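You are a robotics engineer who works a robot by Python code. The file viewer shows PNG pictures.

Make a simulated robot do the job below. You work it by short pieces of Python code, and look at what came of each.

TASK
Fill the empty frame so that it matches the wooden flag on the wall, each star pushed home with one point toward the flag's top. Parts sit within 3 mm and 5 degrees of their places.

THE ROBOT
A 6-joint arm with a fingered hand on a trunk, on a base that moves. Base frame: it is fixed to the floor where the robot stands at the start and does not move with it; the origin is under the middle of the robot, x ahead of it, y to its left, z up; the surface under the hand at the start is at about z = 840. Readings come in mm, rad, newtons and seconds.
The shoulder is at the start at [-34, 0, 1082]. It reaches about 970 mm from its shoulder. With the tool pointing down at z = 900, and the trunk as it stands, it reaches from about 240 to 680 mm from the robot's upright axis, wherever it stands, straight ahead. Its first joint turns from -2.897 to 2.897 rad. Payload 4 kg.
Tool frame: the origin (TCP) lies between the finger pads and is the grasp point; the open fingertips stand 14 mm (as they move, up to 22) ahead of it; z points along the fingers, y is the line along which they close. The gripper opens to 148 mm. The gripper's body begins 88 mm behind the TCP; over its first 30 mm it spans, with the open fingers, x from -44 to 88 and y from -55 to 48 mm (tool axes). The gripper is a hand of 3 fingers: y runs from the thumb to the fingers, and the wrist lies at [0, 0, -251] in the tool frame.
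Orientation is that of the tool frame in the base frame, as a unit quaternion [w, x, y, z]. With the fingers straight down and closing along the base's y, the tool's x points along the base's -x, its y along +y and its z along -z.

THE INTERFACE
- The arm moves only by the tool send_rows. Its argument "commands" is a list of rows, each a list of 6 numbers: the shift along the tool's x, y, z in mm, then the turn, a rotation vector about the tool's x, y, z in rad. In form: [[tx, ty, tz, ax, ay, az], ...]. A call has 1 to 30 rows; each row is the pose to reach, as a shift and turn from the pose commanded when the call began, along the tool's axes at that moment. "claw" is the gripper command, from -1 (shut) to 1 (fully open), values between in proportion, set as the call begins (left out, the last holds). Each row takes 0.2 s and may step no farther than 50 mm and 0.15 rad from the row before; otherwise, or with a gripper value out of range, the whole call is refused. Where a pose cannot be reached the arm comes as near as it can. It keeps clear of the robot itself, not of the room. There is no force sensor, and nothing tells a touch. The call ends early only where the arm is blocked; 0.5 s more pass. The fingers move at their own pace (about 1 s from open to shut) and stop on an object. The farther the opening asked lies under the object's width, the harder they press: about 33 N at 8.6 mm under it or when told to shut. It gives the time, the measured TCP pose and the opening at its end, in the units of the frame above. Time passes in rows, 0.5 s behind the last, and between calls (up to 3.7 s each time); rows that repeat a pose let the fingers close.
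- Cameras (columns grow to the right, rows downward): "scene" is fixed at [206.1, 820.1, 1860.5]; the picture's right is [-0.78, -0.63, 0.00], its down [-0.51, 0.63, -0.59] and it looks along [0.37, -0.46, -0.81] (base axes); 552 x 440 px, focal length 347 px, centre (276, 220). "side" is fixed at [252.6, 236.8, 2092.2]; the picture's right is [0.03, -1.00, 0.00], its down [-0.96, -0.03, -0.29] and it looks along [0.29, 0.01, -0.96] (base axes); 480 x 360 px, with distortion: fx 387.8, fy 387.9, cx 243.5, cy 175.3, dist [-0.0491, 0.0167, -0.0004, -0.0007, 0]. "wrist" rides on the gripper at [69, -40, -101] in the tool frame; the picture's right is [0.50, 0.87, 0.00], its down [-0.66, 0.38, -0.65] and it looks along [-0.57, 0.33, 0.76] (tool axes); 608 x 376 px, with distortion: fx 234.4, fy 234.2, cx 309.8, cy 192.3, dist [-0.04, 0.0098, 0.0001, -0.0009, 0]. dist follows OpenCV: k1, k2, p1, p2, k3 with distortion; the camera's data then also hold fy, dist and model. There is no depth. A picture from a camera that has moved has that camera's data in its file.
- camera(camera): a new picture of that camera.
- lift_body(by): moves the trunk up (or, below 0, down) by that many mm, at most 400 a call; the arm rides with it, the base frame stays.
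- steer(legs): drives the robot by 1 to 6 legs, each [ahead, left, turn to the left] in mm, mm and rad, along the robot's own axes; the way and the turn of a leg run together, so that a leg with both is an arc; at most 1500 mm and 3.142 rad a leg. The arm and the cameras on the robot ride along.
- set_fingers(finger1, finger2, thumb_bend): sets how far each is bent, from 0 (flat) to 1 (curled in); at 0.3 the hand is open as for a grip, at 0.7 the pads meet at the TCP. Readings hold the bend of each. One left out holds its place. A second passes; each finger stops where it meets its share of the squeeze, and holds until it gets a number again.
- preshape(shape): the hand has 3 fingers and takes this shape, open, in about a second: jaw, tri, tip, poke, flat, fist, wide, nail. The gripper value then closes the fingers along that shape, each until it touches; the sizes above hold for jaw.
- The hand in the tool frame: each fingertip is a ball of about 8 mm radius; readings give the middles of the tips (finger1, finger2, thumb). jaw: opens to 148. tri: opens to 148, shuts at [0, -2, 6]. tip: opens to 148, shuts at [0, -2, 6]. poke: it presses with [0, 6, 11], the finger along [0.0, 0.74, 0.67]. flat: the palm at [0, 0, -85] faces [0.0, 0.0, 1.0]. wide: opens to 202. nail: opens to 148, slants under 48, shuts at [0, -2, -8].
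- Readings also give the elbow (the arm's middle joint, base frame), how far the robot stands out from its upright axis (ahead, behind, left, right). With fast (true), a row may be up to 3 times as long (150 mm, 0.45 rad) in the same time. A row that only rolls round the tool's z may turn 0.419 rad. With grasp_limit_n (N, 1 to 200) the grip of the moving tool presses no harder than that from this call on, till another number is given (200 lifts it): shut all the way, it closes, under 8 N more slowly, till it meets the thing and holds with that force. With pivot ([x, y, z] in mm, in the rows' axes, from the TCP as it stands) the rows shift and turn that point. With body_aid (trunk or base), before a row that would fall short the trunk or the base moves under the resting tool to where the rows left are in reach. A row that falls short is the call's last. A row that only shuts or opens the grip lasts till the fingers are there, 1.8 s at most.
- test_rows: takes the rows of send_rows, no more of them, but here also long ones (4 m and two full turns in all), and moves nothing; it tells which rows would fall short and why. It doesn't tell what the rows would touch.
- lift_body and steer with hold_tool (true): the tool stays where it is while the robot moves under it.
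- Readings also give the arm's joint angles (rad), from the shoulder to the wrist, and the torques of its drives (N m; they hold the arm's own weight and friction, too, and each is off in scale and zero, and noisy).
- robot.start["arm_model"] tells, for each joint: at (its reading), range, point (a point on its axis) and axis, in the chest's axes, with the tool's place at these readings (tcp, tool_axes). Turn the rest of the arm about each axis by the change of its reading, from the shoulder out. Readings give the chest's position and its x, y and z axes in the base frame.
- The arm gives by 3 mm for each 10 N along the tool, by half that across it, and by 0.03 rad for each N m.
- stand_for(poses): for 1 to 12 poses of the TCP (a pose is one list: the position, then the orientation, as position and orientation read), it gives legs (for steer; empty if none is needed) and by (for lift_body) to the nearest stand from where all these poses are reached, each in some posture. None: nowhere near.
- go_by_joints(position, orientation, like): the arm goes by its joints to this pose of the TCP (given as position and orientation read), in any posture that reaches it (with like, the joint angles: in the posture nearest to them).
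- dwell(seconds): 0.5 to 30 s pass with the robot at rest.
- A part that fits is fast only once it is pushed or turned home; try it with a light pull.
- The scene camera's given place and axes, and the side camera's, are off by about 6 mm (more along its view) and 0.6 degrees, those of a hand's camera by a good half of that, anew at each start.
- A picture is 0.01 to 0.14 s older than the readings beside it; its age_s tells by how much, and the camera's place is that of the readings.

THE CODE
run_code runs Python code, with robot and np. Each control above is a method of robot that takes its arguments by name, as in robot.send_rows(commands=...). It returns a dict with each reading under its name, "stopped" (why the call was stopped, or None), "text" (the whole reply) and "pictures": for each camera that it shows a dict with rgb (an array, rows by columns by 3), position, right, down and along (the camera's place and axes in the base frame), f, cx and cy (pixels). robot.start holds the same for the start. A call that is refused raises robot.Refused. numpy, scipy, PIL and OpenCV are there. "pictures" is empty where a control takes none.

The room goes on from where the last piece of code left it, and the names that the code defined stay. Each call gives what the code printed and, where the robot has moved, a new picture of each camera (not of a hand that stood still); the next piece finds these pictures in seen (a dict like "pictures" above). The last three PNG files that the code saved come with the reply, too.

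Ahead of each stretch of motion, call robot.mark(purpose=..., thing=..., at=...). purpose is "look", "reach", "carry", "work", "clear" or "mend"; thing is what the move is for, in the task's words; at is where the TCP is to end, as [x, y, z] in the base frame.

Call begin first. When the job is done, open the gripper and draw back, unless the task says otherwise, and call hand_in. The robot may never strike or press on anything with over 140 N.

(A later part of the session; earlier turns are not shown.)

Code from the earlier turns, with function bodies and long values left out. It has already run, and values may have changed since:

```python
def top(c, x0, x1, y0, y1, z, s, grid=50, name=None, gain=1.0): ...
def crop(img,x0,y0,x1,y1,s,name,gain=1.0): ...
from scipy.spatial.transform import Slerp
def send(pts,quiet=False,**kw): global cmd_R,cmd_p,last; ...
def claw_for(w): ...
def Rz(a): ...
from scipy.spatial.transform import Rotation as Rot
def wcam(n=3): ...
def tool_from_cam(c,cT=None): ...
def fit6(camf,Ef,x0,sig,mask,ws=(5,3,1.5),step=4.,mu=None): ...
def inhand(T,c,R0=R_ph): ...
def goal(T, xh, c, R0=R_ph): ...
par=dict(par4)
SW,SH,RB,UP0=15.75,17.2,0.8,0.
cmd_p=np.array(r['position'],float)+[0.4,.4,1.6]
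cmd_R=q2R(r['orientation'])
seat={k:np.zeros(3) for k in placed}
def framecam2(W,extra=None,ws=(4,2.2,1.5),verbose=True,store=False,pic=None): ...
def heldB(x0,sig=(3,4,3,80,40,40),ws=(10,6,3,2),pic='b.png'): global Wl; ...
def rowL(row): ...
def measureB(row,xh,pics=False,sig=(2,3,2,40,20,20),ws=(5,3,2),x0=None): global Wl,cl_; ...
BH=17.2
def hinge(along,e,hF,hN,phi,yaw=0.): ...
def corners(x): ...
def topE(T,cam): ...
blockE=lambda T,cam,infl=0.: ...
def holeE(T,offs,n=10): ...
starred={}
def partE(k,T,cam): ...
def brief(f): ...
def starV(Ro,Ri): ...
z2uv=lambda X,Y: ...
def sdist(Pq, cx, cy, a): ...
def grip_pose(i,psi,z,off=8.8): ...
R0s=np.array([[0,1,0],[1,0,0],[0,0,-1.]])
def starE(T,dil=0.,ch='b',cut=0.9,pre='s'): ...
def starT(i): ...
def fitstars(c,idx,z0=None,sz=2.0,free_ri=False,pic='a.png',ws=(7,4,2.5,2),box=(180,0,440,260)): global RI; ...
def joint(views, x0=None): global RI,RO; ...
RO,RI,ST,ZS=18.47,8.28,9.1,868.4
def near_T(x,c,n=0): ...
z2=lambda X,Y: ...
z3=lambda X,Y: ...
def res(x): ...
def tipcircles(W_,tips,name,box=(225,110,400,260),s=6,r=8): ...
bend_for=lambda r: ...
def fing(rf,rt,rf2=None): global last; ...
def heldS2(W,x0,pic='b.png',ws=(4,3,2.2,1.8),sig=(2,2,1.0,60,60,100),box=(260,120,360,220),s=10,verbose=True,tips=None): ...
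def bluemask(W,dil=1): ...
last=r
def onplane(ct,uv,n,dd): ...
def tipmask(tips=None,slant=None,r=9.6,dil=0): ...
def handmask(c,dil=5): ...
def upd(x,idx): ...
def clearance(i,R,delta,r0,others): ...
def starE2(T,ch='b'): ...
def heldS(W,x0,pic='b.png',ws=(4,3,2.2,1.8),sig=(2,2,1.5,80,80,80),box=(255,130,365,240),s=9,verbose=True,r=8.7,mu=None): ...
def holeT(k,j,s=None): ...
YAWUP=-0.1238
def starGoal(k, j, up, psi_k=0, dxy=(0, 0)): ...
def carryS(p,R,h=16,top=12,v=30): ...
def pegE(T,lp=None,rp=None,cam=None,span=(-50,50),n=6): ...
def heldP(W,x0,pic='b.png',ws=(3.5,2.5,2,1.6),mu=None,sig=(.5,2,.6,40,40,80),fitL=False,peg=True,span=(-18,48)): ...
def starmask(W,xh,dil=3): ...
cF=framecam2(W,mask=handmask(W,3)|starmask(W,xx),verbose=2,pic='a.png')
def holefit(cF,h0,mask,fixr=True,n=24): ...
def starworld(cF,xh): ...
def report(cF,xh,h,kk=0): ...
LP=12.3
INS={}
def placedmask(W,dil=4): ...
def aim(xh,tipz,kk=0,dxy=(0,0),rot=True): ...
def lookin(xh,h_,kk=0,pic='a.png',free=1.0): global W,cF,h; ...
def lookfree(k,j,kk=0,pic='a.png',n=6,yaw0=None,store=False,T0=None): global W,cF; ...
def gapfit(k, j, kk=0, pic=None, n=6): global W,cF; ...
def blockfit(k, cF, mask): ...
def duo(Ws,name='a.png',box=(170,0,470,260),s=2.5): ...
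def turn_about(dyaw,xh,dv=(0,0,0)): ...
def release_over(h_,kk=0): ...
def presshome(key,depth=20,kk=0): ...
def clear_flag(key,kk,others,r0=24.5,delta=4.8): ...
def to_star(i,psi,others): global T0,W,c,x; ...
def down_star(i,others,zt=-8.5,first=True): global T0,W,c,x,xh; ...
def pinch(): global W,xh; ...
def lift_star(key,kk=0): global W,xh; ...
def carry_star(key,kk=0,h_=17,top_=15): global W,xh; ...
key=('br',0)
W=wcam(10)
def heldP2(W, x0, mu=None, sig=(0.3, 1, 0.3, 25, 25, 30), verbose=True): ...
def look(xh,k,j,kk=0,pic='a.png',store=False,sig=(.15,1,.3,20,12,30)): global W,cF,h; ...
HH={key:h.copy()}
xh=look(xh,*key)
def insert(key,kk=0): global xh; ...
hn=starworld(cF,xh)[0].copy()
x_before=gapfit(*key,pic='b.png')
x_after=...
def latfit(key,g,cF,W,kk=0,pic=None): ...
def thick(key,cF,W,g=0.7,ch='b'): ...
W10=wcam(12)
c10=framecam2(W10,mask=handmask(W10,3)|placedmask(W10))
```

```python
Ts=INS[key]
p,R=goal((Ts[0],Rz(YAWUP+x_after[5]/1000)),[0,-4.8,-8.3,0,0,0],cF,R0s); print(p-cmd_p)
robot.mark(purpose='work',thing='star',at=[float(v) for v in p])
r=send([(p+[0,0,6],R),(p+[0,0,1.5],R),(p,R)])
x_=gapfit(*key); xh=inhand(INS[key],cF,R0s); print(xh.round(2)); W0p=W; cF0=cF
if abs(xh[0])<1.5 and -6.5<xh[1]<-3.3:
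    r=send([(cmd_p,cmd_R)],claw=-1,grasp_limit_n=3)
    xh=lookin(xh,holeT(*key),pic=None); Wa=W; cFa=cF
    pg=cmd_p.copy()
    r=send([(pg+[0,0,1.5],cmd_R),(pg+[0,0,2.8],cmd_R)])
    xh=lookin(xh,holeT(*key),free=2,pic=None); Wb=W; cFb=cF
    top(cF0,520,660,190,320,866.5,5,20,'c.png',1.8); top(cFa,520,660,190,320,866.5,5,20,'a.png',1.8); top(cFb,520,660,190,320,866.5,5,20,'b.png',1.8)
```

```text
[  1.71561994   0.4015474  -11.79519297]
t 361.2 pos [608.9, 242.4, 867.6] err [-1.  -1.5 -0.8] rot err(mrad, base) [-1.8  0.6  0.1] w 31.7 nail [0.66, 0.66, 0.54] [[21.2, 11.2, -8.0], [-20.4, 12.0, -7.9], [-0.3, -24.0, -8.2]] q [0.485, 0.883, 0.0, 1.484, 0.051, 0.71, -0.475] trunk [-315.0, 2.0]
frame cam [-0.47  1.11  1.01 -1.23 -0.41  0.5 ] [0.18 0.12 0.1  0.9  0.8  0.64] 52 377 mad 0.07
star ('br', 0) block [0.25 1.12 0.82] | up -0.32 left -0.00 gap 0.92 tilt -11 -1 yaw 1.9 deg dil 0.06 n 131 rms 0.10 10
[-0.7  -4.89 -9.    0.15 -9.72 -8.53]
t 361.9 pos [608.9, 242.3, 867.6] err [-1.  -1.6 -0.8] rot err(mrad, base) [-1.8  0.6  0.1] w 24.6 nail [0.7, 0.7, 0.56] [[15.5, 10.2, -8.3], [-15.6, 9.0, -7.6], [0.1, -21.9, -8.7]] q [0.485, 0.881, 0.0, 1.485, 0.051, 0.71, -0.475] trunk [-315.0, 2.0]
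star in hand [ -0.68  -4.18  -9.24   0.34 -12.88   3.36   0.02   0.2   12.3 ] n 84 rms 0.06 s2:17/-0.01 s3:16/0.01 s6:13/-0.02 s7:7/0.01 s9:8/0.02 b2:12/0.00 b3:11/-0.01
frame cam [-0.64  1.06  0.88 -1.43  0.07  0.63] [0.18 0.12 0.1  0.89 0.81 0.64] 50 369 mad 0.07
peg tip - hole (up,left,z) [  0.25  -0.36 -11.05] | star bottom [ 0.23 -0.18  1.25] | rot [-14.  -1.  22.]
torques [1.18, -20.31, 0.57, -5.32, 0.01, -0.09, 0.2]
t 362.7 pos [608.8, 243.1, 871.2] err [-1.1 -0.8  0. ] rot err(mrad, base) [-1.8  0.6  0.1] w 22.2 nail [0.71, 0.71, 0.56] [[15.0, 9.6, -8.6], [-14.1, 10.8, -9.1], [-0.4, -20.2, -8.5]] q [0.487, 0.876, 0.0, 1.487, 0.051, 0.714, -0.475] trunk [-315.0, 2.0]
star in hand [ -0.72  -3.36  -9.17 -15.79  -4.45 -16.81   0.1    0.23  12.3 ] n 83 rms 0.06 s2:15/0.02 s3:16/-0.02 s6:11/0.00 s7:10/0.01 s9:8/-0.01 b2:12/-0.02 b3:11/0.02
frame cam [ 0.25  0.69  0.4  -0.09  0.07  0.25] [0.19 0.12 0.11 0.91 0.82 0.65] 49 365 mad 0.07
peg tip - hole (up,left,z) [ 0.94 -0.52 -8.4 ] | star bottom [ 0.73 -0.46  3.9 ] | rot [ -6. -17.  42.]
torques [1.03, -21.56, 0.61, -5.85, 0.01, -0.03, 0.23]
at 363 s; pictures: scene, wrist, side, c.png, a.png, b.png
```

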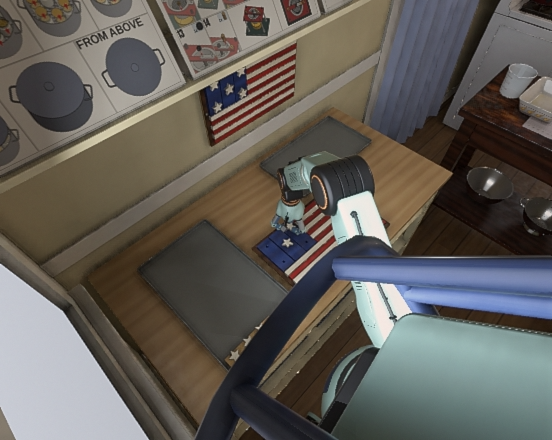

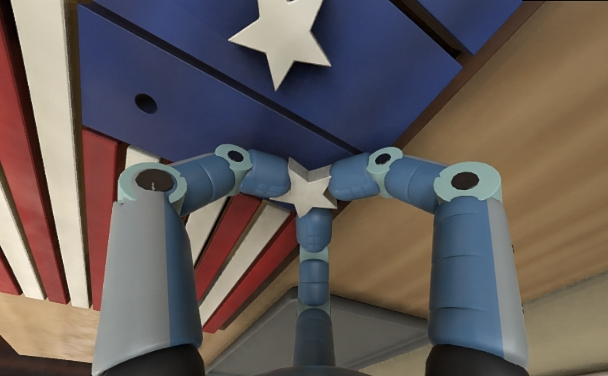

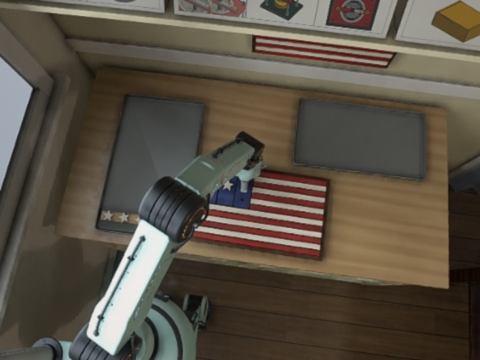

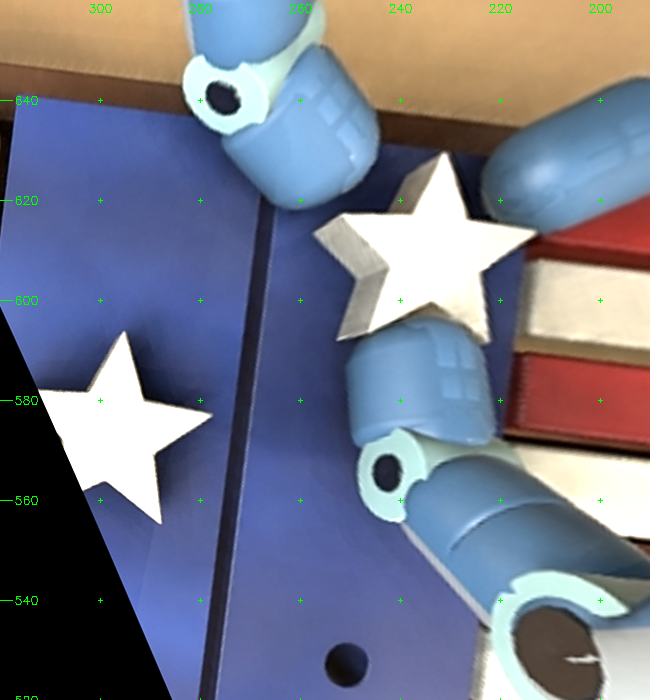

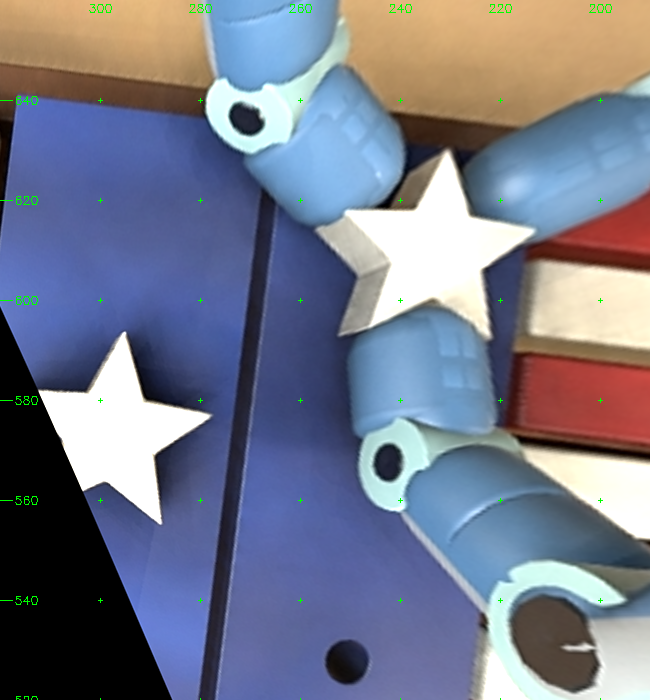

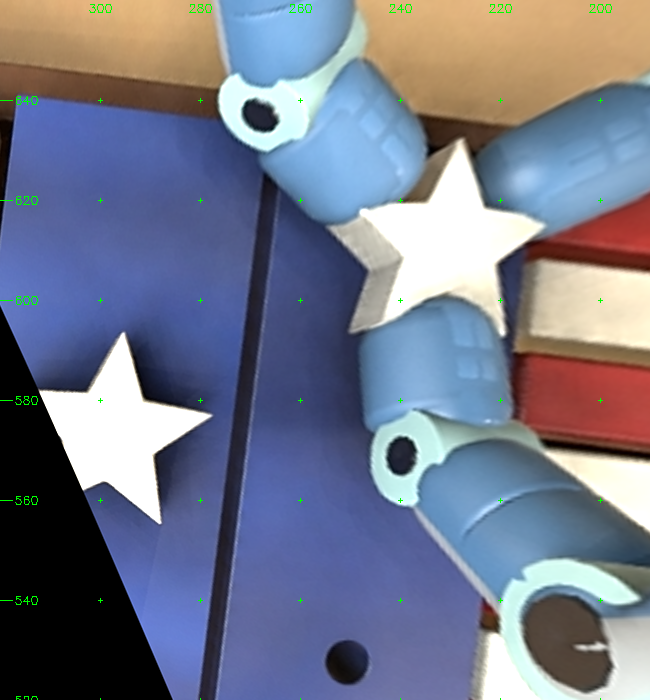

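```python
hn=holeT(*key); HH[key]=hn
p,R=turn_about(-0.048,xh,(-0.5,0.5,-3.0))
robot.mark(purpose='work',thing='star',at=[float(v) for v in p])
r=send([(p+[0,0,1.8],R),(p,R)])
xh=lookin(xh,hn,free=2,pic=None)
r=release_over(hn)
x_before=gapfit(*key,pic='b.png')
```

```text
t 363.4 pos [608.6, 243.3, 867.5] err [-0.9 -1.  -0.7] rot err(mrad, base) [-3.3 -0.7 -0. ] w 22.5 nail [0.71, 0.71, 0.56] [[15.0, 9.6, -8.6], [-14.8, 9.3, -8.3], [-0.4, -20.2, -8.5]] q [0.487, 0.881, 0.0, 1.487, 0.051, 0.71, -0.428] trunk [-315.0, 2.0]
star in hand [ -0.75  -3.4   -9.26 -15.7  -11.08  -7.7    0.06   0.22  12.3 ] n 79 rms 0.05 s2:14/0.01 s3:16/-0.01 s6:11/-0.00 s7:8/0.01 s9:7/-0.01 b2:12/-0.01 b3:11/0.02
frame cam [-1.04  0.22  0.61 -1.43 -0.37 -1.  ] [0.17 0.11 0.09 0.79 0.74 0.6 ] 51 379 mad 0.07
peg tip - hole (up,left,z) [  0.57  -0.82 -11.35] | star bottom [ 0.37 -0.67  0.95] | rot [-12. -16. -15.]
torques [2.22, -20.89, 0.67, -4.87, -0.24, -0.07, 0.23]
t 365.2 pos [606.0, 242.1, 880.5] err [-0.9 -2.4 -1. ] rot err(mrad, base) [-4.3 -1.1 -0. ] w 32.3 nail [0.67, 0.67, 0.54] [[20.4, 11.9, -9.2], [-21.7, 11.9, -9.0], [-0.3, -23.9, -7.3]] q [0.489, 0.853, 0.0, 1.499, 0.049, 0.726, -0.429] trunk [-315.0, 2.0]
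frame cam [-1.35  0.03  1.71 -0.5   0.47  2.28] [0.18 0.16 0.14 0.8  0.71 0.6 ] 42 393 mad 0.07
star ('br', 0) block [-0.37  1.04  1.55] | up -0.56 left -0.00 gap 1.31 tilt -7 -1 yaw -0.9 deg dil 0.05 n 126 rms 0.07 10
at 365 s; pictures: scene, wrist, side, b.png
```

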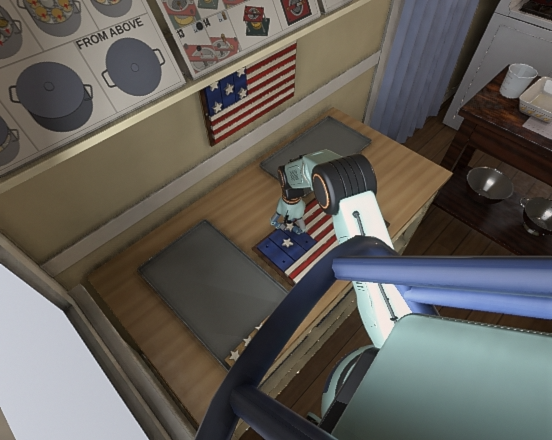

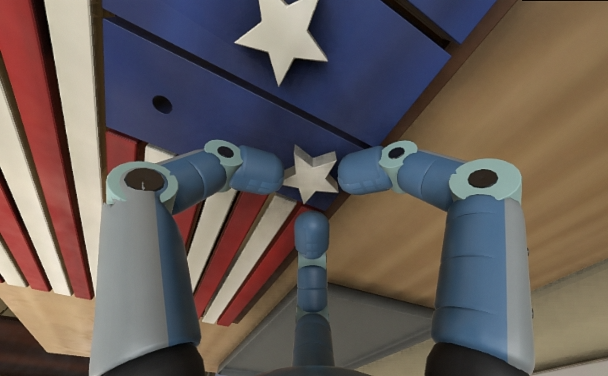

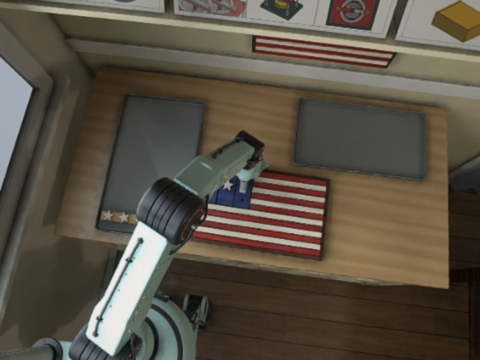

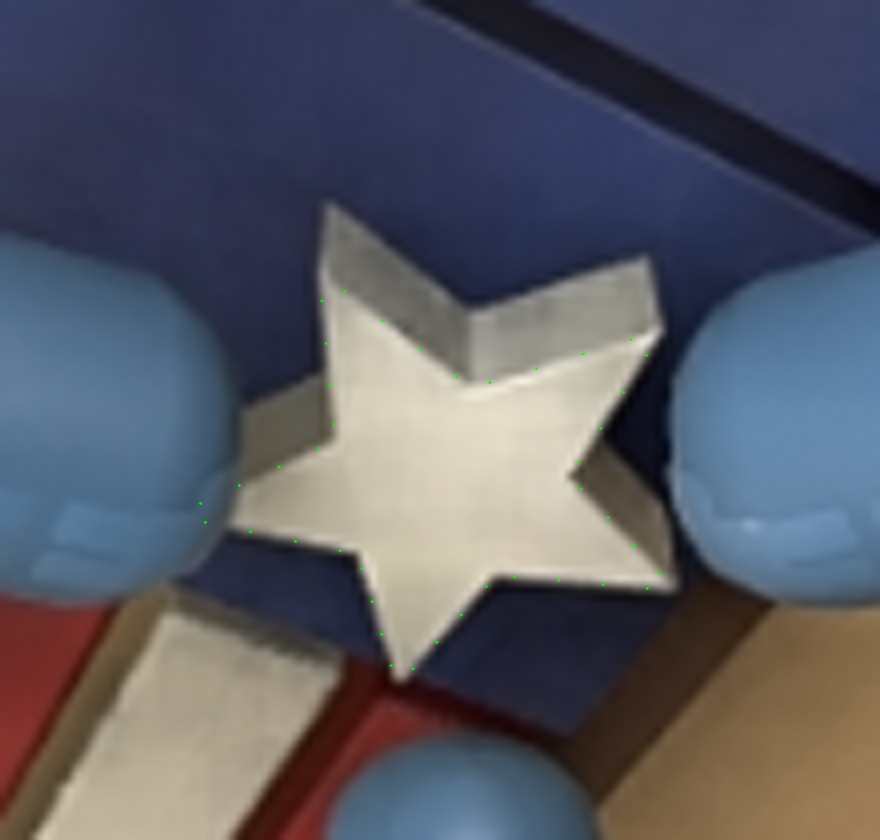

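```python
def press_and_check(key,kk=0,depth=17):
    global x_after
    pp,R=presshome(key,depth,kk)
    robot.mark(purpose='clear',thing='star',at=[float(v) for v in pp+[0,0,6]])
    r=send([(pp-[0,0,8],R),(pp+[0,0,1],R),(pp+[0,0,4.5],R)])
    r=send([(pp+[0,0,6],R),(pp+[0,0,7],R)],claw=claw_for(33))
    x_after=gapfit(*key,kk=kk,pic='a.png')
press_and_check(key)
```

```text
t 366.9 pos [607.9, 241.0, 874.4] err [ 1.  -3.5 14.5] rot err(mrad, base) [-9.  -9.5 -0. ] w 12.0 nail [0.74, 0.76, 0.89] [[10.8, 5.7, -12.0], [-5.8, 5.6, -11.9], [-0.8, -8.2, -12.0]] q [0.489, 0.871, 0.0, 1.492, 0.049, 0.707, -0.429] trunk [-315.0, 2.0]
[-0.5, -2.13, 0.74, 3.23, 0.43, -0.08, 0.16]
t 368.0 pos [606.8, 243.6, 880.9] err [-0.1 -0.9 -0.5] rot err(mrad, base) [-5.5 -1.2 -1.5] w 0.2 nail [0.74, 0.74, 0.64] [[8.2, 3.8, -7.6], [-5.7, 4.1, -6.9], [0.0, -7.7, -7.4]] q [0.489, 0.852, 0.0, 1.503, 0.051, 0.723, -0.429] trunk [-315.0, 2.0]
t 368.9 pos [605.0, 242.5, 883.8] err [-1.9 -2.  -0.1] rot err(mrad, base) [-5.5 -1.2 -1.5] w 31.0 nail [0.66, 0.66, 0.54] [[20.0, 12.2, -8.5], [-21.0, 10.9, -7.8], [0.2, -24.9, -7.6]] q [0.489, 0.846, 0.0, 1.503, 0.049, 0.728, -0.429] trunk [-315.0, 2.0]
frame cam [-0.19  1.08  1.21 -0.02 -0.13 -1.76] [0.19 0.16 0.15 0.8  0.73 0.61] 43 393 mad 0.06
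star ('br', 0) block [-0.36  0.92  1.43] | up -0.50 left -0.00 gap 1.08 tilt -5 -1 yaw -0.9 deg dil 0.08 n 128 rms 0.09 10
at 369 s; pictures: scene, wrist, side, a.png
```

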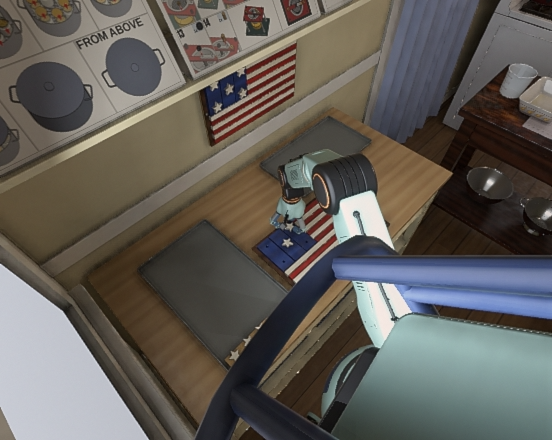

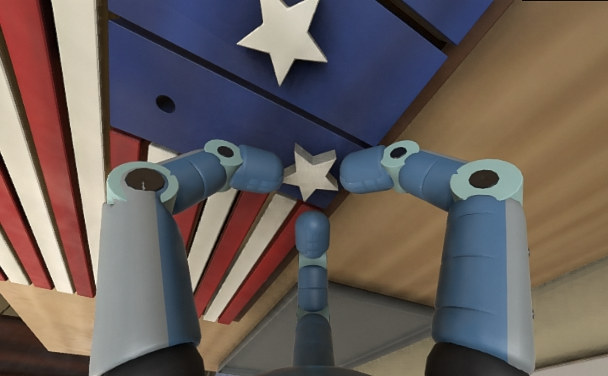

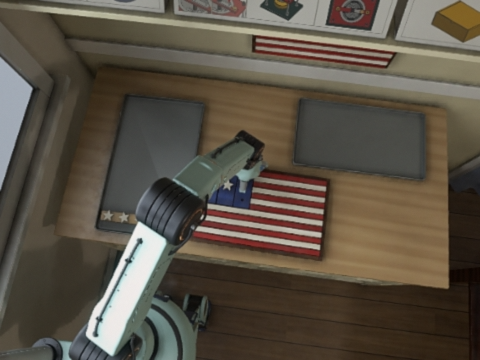

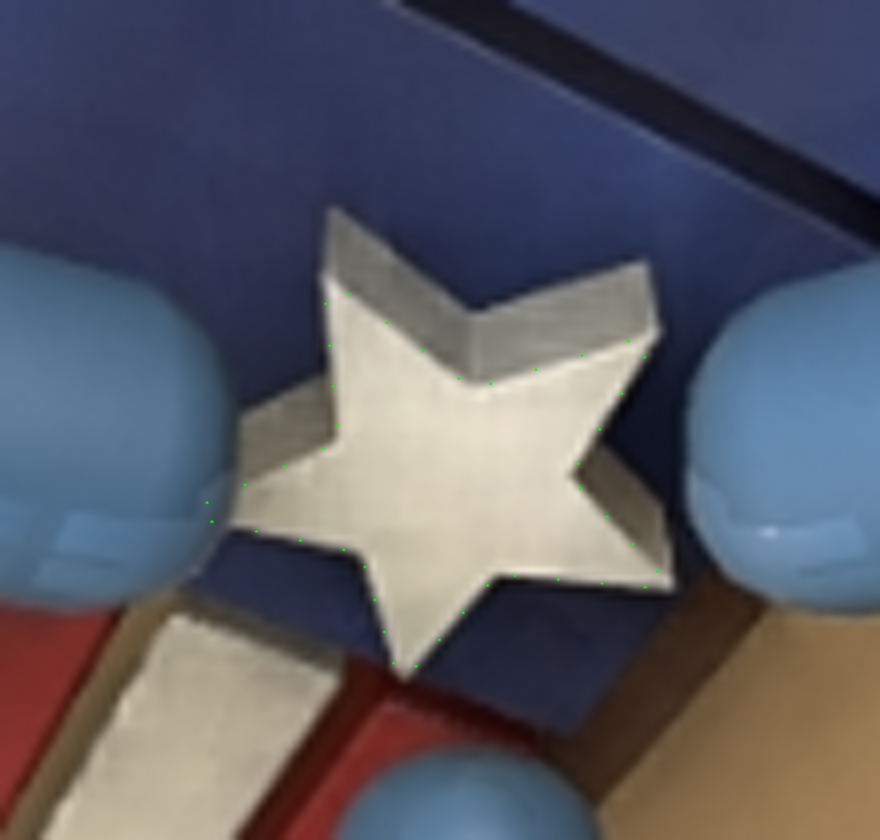

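```python
def regrip(key,kk=0,zt=-8.4):
    global xh,W0p,cF0
    Ts=INS[key]; a=np.arctan2(Ts[1][1,0],Ts[1][0,0])
    p,R=goal((Ts[0],Rz(a)),[0,-4.3,zt,0,0,0],cF,R0s); print(p-cmd_p)
    robot.mark(purpose='mend',thing='star',at=[float(v) for v in p])
    r=send([(p+[0,0,9],R),(p+[0,0,2],R),(p,R)])
    x_=gapfit(*key,kk=kk); xh=inhand(INS[key],cF,R0s); print(xh.round(2)); W0p=W; cF0=cF
    return abs(xh[0])<1.3 and -6.2<xh[1]<-3.2 and -9.5<xh[2]<-7.6
ok=regrip(key)
if ok:
    r=send([(cmd_p,cmd_R)],claw=-1,grasp_limit_n=5)
    xh=lookin(xh,holeT(*key),pic=None); Wa=W; cFa=cF
    pg=cmd_p.copy()
    r=send([(pg+[0,0,1.5],cmd_R),(pg+[0,0,3],cmd_R)])
    xh=lookin(xh,holeT(*key),free=2,pic=None); Wb=W; cFb=cF
    top(cF0,520,660,190,320,866.5,5,20,'c.png',1.8); top(cFa,520,660,190,320,866.5,5,20,'a.png',1.8); top(cFb,520,660,190,320,866.5,5,20,'b.png',1.8)
```

```text
[  3.13014324  -1.04037822 -14.94661417]
t 369.8 pos [609.0, 241.4, 868.5] err [-1.  -2.  -0.5] rot err(mrad, base) [-6.8 -1.6  1. ] w 31.7 nail [0.66, 0.66, 0.54] [[20.0, 12.2, -8.5], [-21.0, 10.9, -7.8], [0.2, -24.9, -7.6]] q [0.489, 0.883, 0.0, 1.48, 0.051, 0.714, -0.438] trunk [-315.0, 2.0]
frame cam [ 0.02  0.56  0.53 -0.67  0.94 -0.38] [0.17 0.11 0.09 0.8  0.75 0.62] 52 380 mad 0.07
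star ('br', 0) block [-0.38  1.08  1.32] | up -0.50 left -0.00 gap 1.06 tilt -9 2 yaw -0.9 deg dil 0.06 n 138 rms 0.08 10
[ 1.06 -4.59 -8.64  2.86 -7.19  1.97]
t 370.7 pos [609.3, 241.4, 868.4] err [-0.7 -2.  -0.6] rot err(mrad, base) [-6.8 -1.6  1. ] w 22.8 nail [0.71, 0.69, 0.56] [[13.0, 8.1, -8.2], [-17.2, 9.5, -8.2], [0.5, -22.0, -8.2]] q [0.489, 0.885, 0.0, 1.478, 0.051, 0.714, -0.438] trunk [-315.0, 2.0]
star in hand [  1.08  -4.42  -8.86  -0.6   -2.54 -87.38   0.09   0.16  12.3 ] n 96 rms 0.05 s2:15/-0.01 s3:17/0.01 s6:16/-0.02 s7:8/0.01 s9:16/0.01 b2:12/0.01 b3:12/-0.00
frame cam [-0.07  0.62  0.64 -0.55  0.8  -0.52] [0.17 0.11 0.09 0.8  0.75 0.62] 49 377 mad 0.07
peg tip - hole (up,left,z) [ -0.05  -0.18 -11.18] | star bottom [-0.06 -0.13  1.12] | rot [-4. -1. 73.]
torques [1.26, -19.88, 0.55, -5.3, 0.04, 0.03, 0.16]
t 371.6 pos [609.1, 242.0, 870.7] err [-0.9 -1.4 -1.3] rot err(mrad, base) [-6.8 -1.6  1. ] w 19.7 nail [0.72, 0.71, 0.56] [[10.6, 8.1, -9.1], [-13.9, 8.6, -9.3], [0.5, -21.7, -8.2]] q [0.485, 0.876, 0.0, 1.484, 0.049, 0.717, -0.435] trunk [-315.0, 2.0]
star in hand [  1.02  -5.11 -10.51 -33.91  11.4  -32.14  -0.03  -0.03  12.3 ] n 82 rms 0.06 s2:13/0.01 s3:17/-0.01 s6:13/0.01 s7:9/0.01 s9:6/-0.02 b2:12/-0.02 b3:12/0.02
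frame cam [-1.27  0.29  1.1   0.7   1.18 -0.2 ] [0.17 0.11 0.1  0.81 0.75 0.61] 42 379 mad 0.08
peg tip - hole (up,left,z) [-0.28  1.49 -6.39] | star bottom [-0.71  1.36  5.9 ] | rot [ 10. -35.  18.]
torques [0.91, -21.83, 0.64, -6.1, 0.06, -0.2, 0.22]
at 372 s; pictures: scene, wrist, side, c.png, a.png, b.png
```

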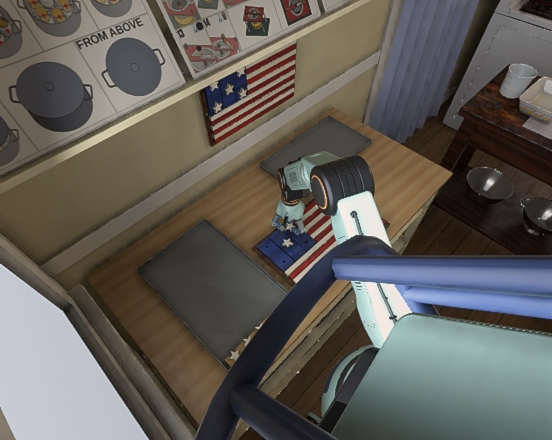

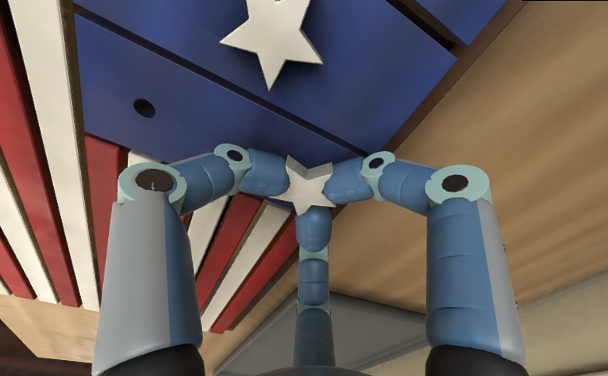

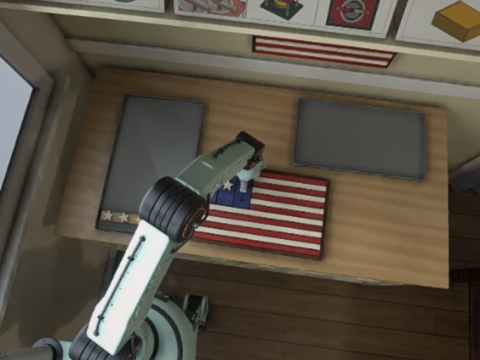

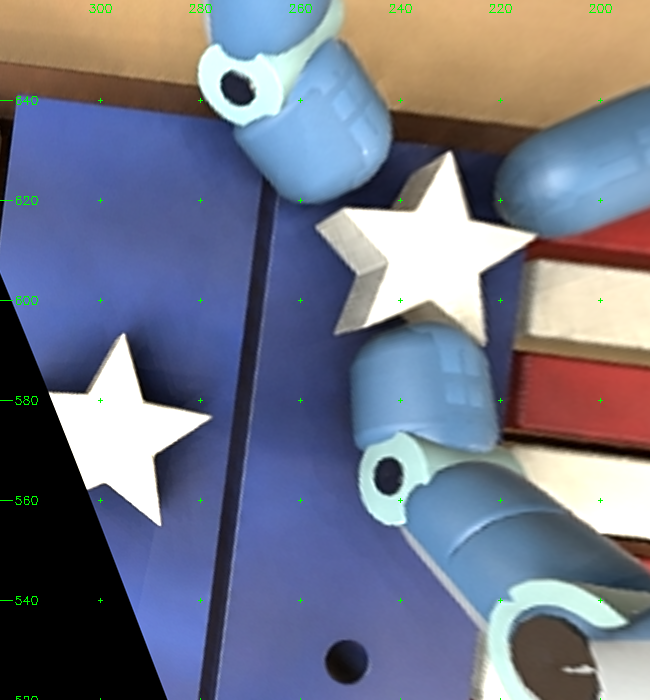

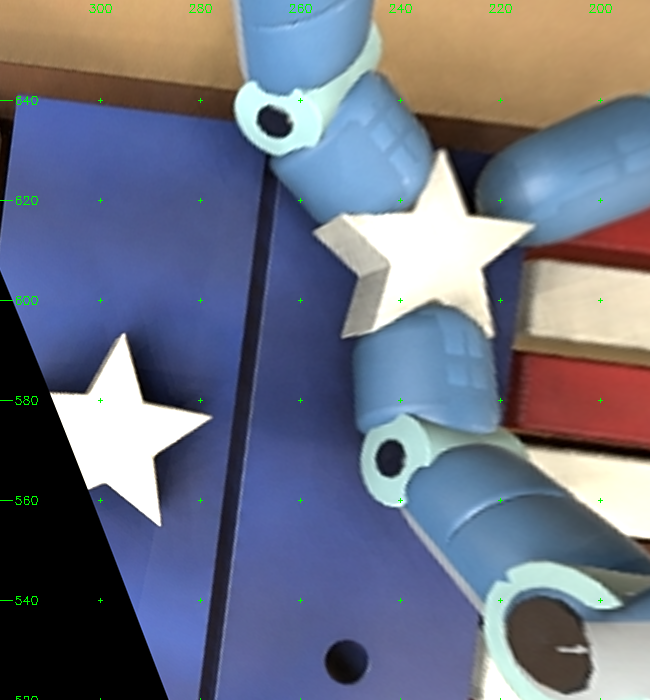

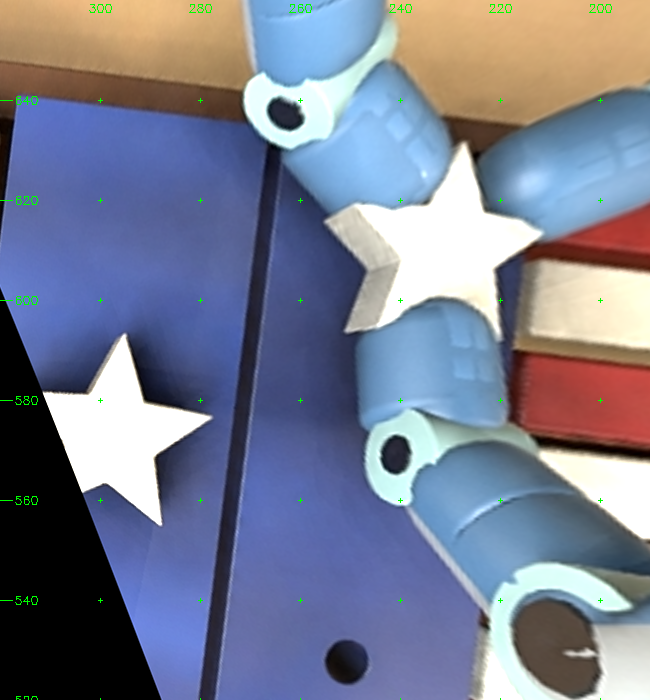

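```python
INS.pop(key); starred.pop(key)
pg=cmd_p.copy()
r=send([(pg+[0,0,6],cmd_R),(pg+[0,0,13.5],cmd_R)])
W=wcam(6); print(last['fingertips'])
x_b=heldS(W,xh,r=9.9,sig=(2,2,2,100,100,100),pic='b.png')
xh=heldP(W,x_b,mu=[-0.3,-4.8,-9.3,x_b[3],x_b[4],x_b[5]],sig=(.15,1,.3,25,25,30),peg=False,pic=None)[:6]
xh=look(xh,*key,store=True)
```

```text
t 372.4 pos [609.2, 241.2, 884.6] err [-0.8 -2.2 -0.9] rot err(mrad, base) [-6.8 -1.6  1. ] w 19.1 nail [0.72, 0.71, 0.56] [[10.6, 8.1, -9.1], [-13.9, 8.6, -9.3], [0.5, -21.7, -8.2]] q [0.489, 0.852, 0.0, 1.487, 0.049, 0.738, -0.436] trunk [-315.0, 2.0]
[[10.6, 8.1, -9.1], [-13.9, 8.6, -9.3], [0.5, -21.7, -8.2]]
star in hand [  0.66  -5.01  -9.61 -26.1   14.41 -34.48] n 86 rms 0.08 s2:14/-0.01 s3:17/0.01 s6:13/-0.02 s7:10/0.00 s9:8/0.02 b2:12/0.01 b3:12/-0.01
star in hand [ -0.07  -4.63  -8.66 -26.03  11.16 -33.58   0.05   0.14  12.3 ] n 85 rms 0.08 s2:14/-0.01 s3:17/0.01 s6:13/-0.01 s7:10/0.00 s9:7/0.02 b2:12/0.01 b3:12/-0.01
star in hand [ -0.06  -4.64  -8.67 -26.05  11.4  -33.68   0.05   0.13  12.3 ] n 85 rms 0.08 s2:14/-0.01 s3:17/0.01 s6:13/-0.01 s7:10/0.00 s9:7/0.02 b2:12/0.01 b3:12/-0.01
frame cam [-1.01 -0.1   0.38  0.5  -0.64  0.94] [0.19 0.16 0.15 0.83 0.78 0.62] 44 387 mad 0.07
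hole [-0.18 -0.06] r 4.24 n 10 rms 0.20
peg tip - hole (up,left,z) [ 0.03 -0.23  5.16] | star bottom [-0.29 -0.35 17.46] | rot [ 10. -27.  20.]
at 372 s; pictures: scene, wrist, side, b.png, a.png
```

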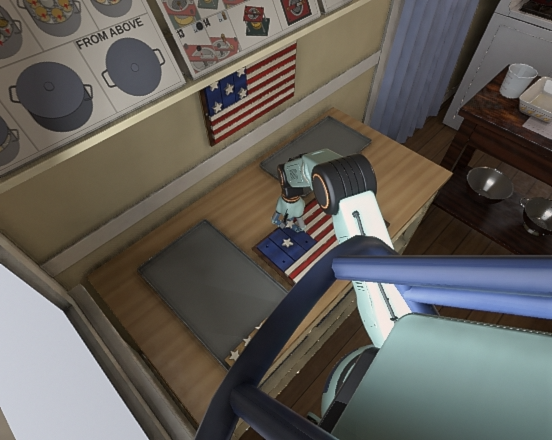

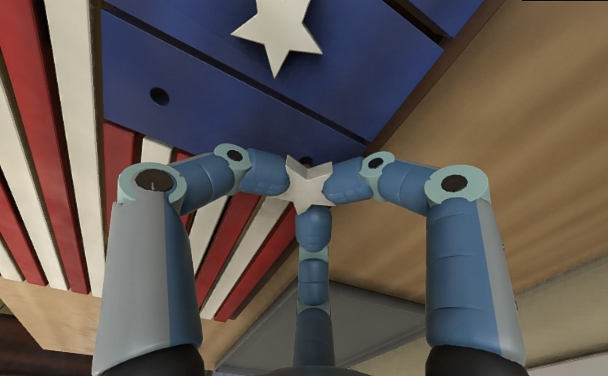

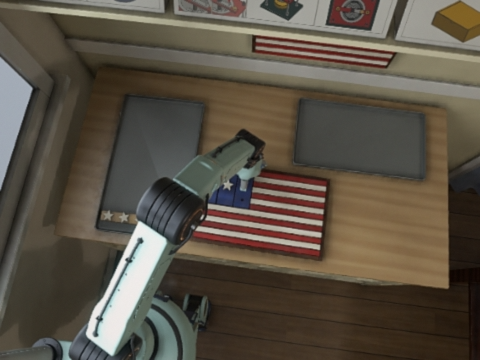

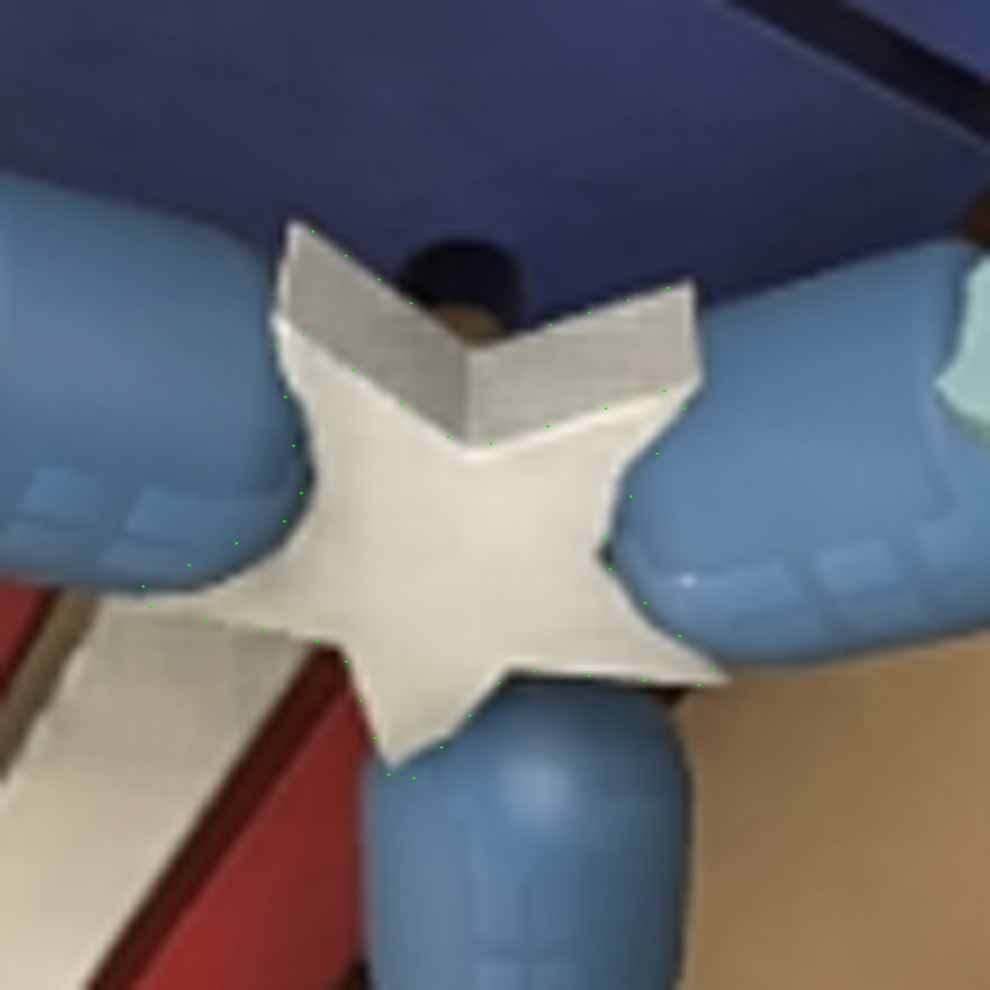

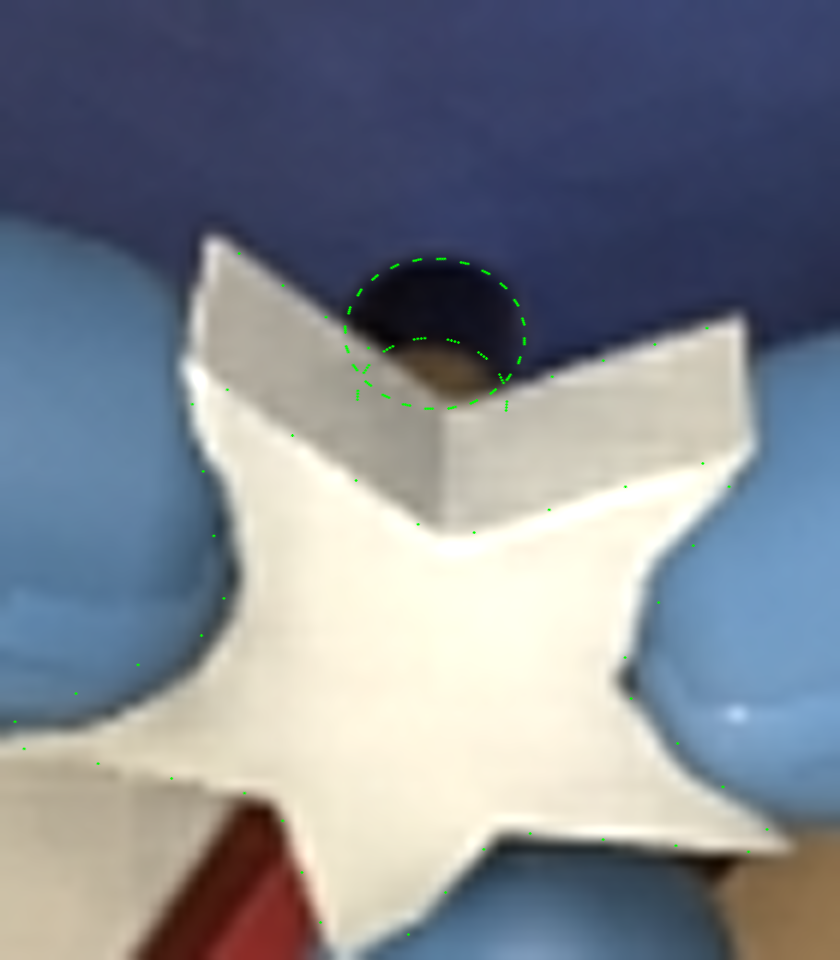

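```python
p,R=aim(xh,1.8); r=send([(p,R)])
xh=look(xh,*key,pic=None)
def insert(key,kk=0,over=2.5,shift=(0,0)):
    global xh
    ps,Rs=starworld(cF,xh); tip=ps+Rs@[0,0,-ST-LP]; e=HH[key]-tip
    if np.hypot(*e[:2])>1.5: print('too far off'); return False
    p0=cmd_p+[e[0],e[1],0]; z0=-e[2]
    robot.mark(purpose='work',thing='star',at=[float(v) for v in p0-[0,0,z0+LP]])
    x0=xh.copy()
    r=send([(p0-[0,0,z0*.4],cmd_R),(p0-[0,0,z0+1.2],cmd_R),(p0-[0,0,z0+4.5],cmd_R)])
    xh=lookin(xh,HH[key],kk,free=2,pic=None)
    ps,Rs=starworld(cF,xh); gap=ps[2]-ST-HH[key][2]
    if gap>LP-3 or np.abs(xh[3:5]-x0[3:5]).max()>70: print('NOT IN'); return False
    dy=(YAWUP+kk*2*np.pi/5-np.arctan2(Rs[1,0],Rs[0,0])+np.pi)%(2*np.pi)-np.pi
    e=Rz(YAWUP).T@(HH[key]-ps); p,R=turn_about(dy,xh,(e[0]*.7+shift[0],e[1]*.7+shift[1],0))
    r=send([(p-[0,0,gap*.45],R),(p-[0,0,gap-1.2],R),(p-[0,0,gap-.6+over],R)])
    xh=lookin(xh,HH[key],kk,free=2)
    return True
ok=insert(key)
```

```text
t 373.1 pos [610.0, 242.4, 881.0] err [-0.3 -1.3 -1. ] rot err(mrad, base) [-2.8 -2.1 -3.2] w 19.7 nail [0.72, 0.71, 0.56] [[10.9, 8.2, -7.7], [-15.2, 8.7, -9.6], [0.5, -21.7, -8.2]] q [0.48, 0.869, 0.0, 1.463, 0.023, 0.768, -0.387] trunk [-315.0, 2.0]
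star in hand [ -0.07  -4.85  -8.78  -3.    15.03 -32.51  -0.     0.14  12.3 ] n 92 rms 0.07 s2:13/-0.01 s3:17/0.01 s6:13/-0.02 s7:9/-0.00 s9:16/0.02 b2:12/0.01 b3:12/-0.01
frame cam [-0.41  0.19 -0.23 -1.8  -0.02 -1.17] [0.18 0.16 0.15 0.79 0.73 0.61] 41 373 mad 0.07
peg tip - hole (up,left,z) [-0.95  0.24  2.04] | star bottom [-0.68  0.14 14.34] | rot [ 8. 22. -5.]
t 374.1 pos [610.2, 241.7, 875.7] err [-1.1 -1.6  0.2] rot err(mrad, base) [-1.5 -3.6 -3.2] w 20.2 nail [0.72, 0.71, 0.56] [[11.1, 8.0, -9.1], [-15.2, 8.7, -9.6], [0.5, -21.7, -8.2]] q [0.478, 0.883, 0.0, 1.456, 0.023, 0.759, -0.386] trunk [-315.0, 2.0]
star in hand [ -0.06  -5.01  -9.24  -7.55  20.3  -26.72   0.02   0.14  12.3 ] n 91 rms 0.07 s2:13/-0.00 s3:16/0.00 s6:12/0.00 s7:10/-0.00 s9:16/0.00 b2:12/0.00 b3:12/-0.00
frame cam [-0.67  0.23  0.76 -0.72 -0.77 -0.89] [0.17 0.11 0.1  0.78 0.73 0.61] 42 381 mad 0.07
peg tip - hole (up,left,z) [ 0.09  0.5  -3.75] | star bottom [0.29 0.35 8.55] | rot [ 12.  16. -11.]
torques [1.12, -20.96, 0.6, -5.7, 0.11, -0.17, 0.16]
t 374.9 pos [610.0, 242.5, 867.2] err [-0.9 -0.7  2.2] rot err(mrad, base) [-4.4 -6.2 -5.2] w 20.6 nail [0.72, 0.71, 0.56] [[11.1, 8.0, -9.1], [-15.2, 8.7, -9.6], [0.5, -21.7, -8.2]] q [0.478, 0.897, 0.0, 1.456, 0.023, 0.744, -0.393] trunk [-315.0, 2.0]
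star in hand [ -0.04  -5.13  -9.59 -25.18  -1.34 -30.65   0.03   0.17  12.3 ] n 92 rms 0.07 s2:13/-0.01 s3:16/0.01 s6:13/-0.01 s7:10/-0.00 s9:16/0.01 b2:12/0.01 b3:12/-0.01
frame cam [0.17 0.41 1.25 0.5  1.03 0.76] [0.16 0.11 0.09 0.77 0.72 0.61] 48 373 mad 0.07
peg tip - hole (up,left,z) [  0.22   0.02 -11.1 ] | star bottom [0.18 0.15 1.2 ] | rot [-11.  -4.   3.]
torques [0.58, -16.78, 0.6, -3.57, 0.17, -0.02, 0.16]
at 375 s; pictures: scene, wrist, side, a.png
```

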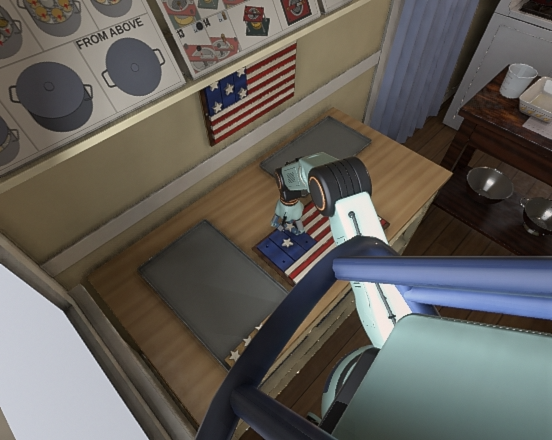

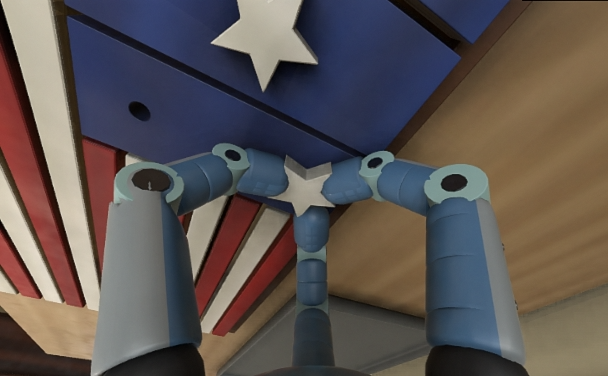

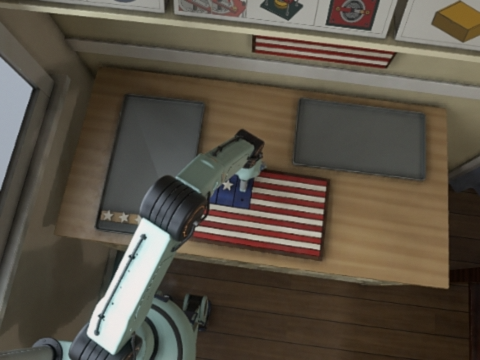

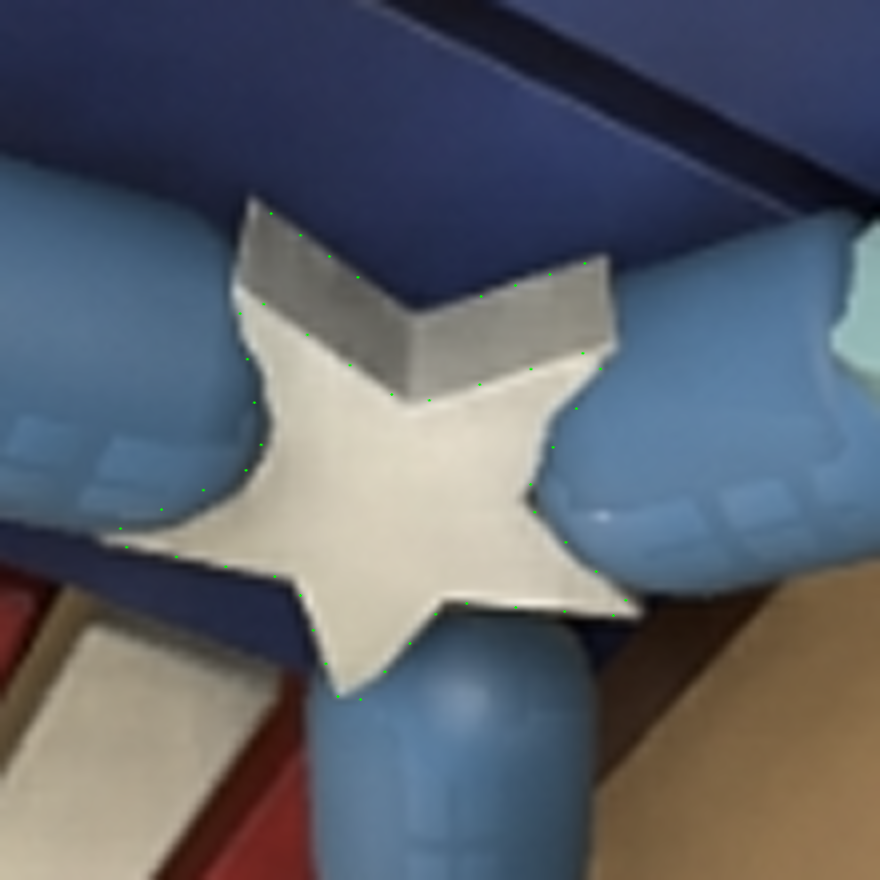

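```python
def release_over(h_,kk=0,unload=2.5):
    p0=cmd_p.copy(); R0_=cmd_R.copy(); yv=R0_[:,1]
    Rt=tool_from_cam(cF)[1]; ay=np.arctan2(Rt[1,1],Rt[0,1])
    p,R=goal((h_+[0,0,ST],Rz(ay)),[0,-1.0,5.0,0,0,0],cF,R0s); p=p+[0,0,unload]; p0=p0+[0,0,unload]
    sl=Slerp([0,1],Rot.from_matrix([R0_,R]))
    return send([(p0,R0_),(p0+[0,0,.8]-yv*.3,R0_),(p0+[0,0,7]-yv*1.0,sl(.4).as_matrix()),(p,R)],claw=claw_for(32))
def presshome(key,depth=20,kk=0):
    Rt=tool_from_cam(cF)[1]; ay=np.arctan2(Rt[1,1],Rt[0,1])
    p,R=goal((holeT(*key)+[0,0,ST+.5],Rz(ay)),[0,-1.0,0.0,0,0,0],cF,R0s)
    robot.mark(purpose='work',thing='star',at=[float(v) for v in p])
    zs=[3.5,3,-1]+list(-np.linspace(1,depth,int(np.ceil((depth-1)/6))+1)[1:])+[-depth]*2
    r=send([(p+[0,0,z],R) for z in zs],claw=-1,grasp_limit_n=12); print(last['joint torques'])
    return p,R
def finish(key,kk=0):
    global x_before
    hn=starworld(cF,xh)[0].copy(); hn[2]=HH[key][2]
    r=release_over(hn,kk)
    x_before=gapfit(*key,kk=kk,pic='b.png')
    if abs(x_before[5])<50 and x_before[2]<2.5: press_and_check(key,kk)
    else: print('CHECK')
finish(key)
```

```text
t 376.2 pos [607.0, 241.8, 880.1] err [-0.1 -2.1 -0.9] rot err(mrad, base) [-3.7 -1.1 -5.2] w 31.5 nail [0.66, 0.66, 0.54] [[20.9, 12.1, -8.3], [-20.2, 12.7, -8.2], [0.0, -23.9, -7.5]] q [0.489, 0.859, 0.0, 1.491, 0.049, 0.735, -0.424] trunk [-315.0, 2.0]
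frame cam [-0.64  1.31  0.22 -1.4   1.01 -0.82] [0.18 0.16 0.14 0.79 0.73 0.61] 42 391 mad 0.07
star ('br', 0) block [-0.33  0.98  1.02] | up -0.43 left -0.00 gap 0.91 tilt -6 -2 yaw -0.3 deg dil 0.07 n 127 rms 0.08 10
t 378.3 pos [606.6, 242.5, 873.4] err [-0.4 -1.6 12.9] rot err(mrad, base) [-5.5 -4.4 -2.4] w 9.7 nail [0.74, 0.75, 0.88] [[9.8, 7.1, -10.9], [-7.7, 6.3, -11.8], [0.0, -7.4, -10.5]] q [0.49, 0.873, 0.0, 1.487, 0.051, 0.719, -0.424] trunk [-315.0, 2.0]
[0.52, -4.34, 0.61, 0.89, 0.03, -1.05, 0.14]
t 379.4 pos [606.3, 241.9, 880.2] err [-0.7 -2.2 -1.8] rot err(mrad, base) [-0.5  5.2 -5.2] w 0.0 nail [0.74, 0.74, 0.65] [[8.1, 4.4, -7.2], [-5.6, 4.8, -7.4], [0.1, -6.1, -7.5]] q [0.489, 0.857, 0.0, 1.489, 0.047, 0.738, -0.424] trunk [-315.0, 2.0]
t 380.3 pos [606.9, 241.7, 883.1] err [-0.1 -2.4 -1.4] rot err(mrad, base) [-0.5  5.2 -5.2] w 31.6 nail [0.66, 0.66, 0.54] [[21.4, 12.2, -7.9], [-21.0, 11.6, -7.7], [0.7, -25.3, -7.8]] q [0.49, 0.85, 0.0, 1.492, 0.047, 0.74, -0.424] trunk [-315.0, 2.0]
frame cam [-0.61  0.3  -0.24 -0.04 -0.57  0.66] [0.18 0.16 0.14 0.78 0.72 0.6 ] 43 398 mad 0.06
star ('br', 0) block [-0.29  0.93  1.17] | up -0.39 left -0.00 gap 0.68 tilt -3 -2 yaw -0.1 deg dil 0.10 n 128 rms 0.07 10
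at 380 s; pictures: scene, wrist, side, b.png, a.png
```

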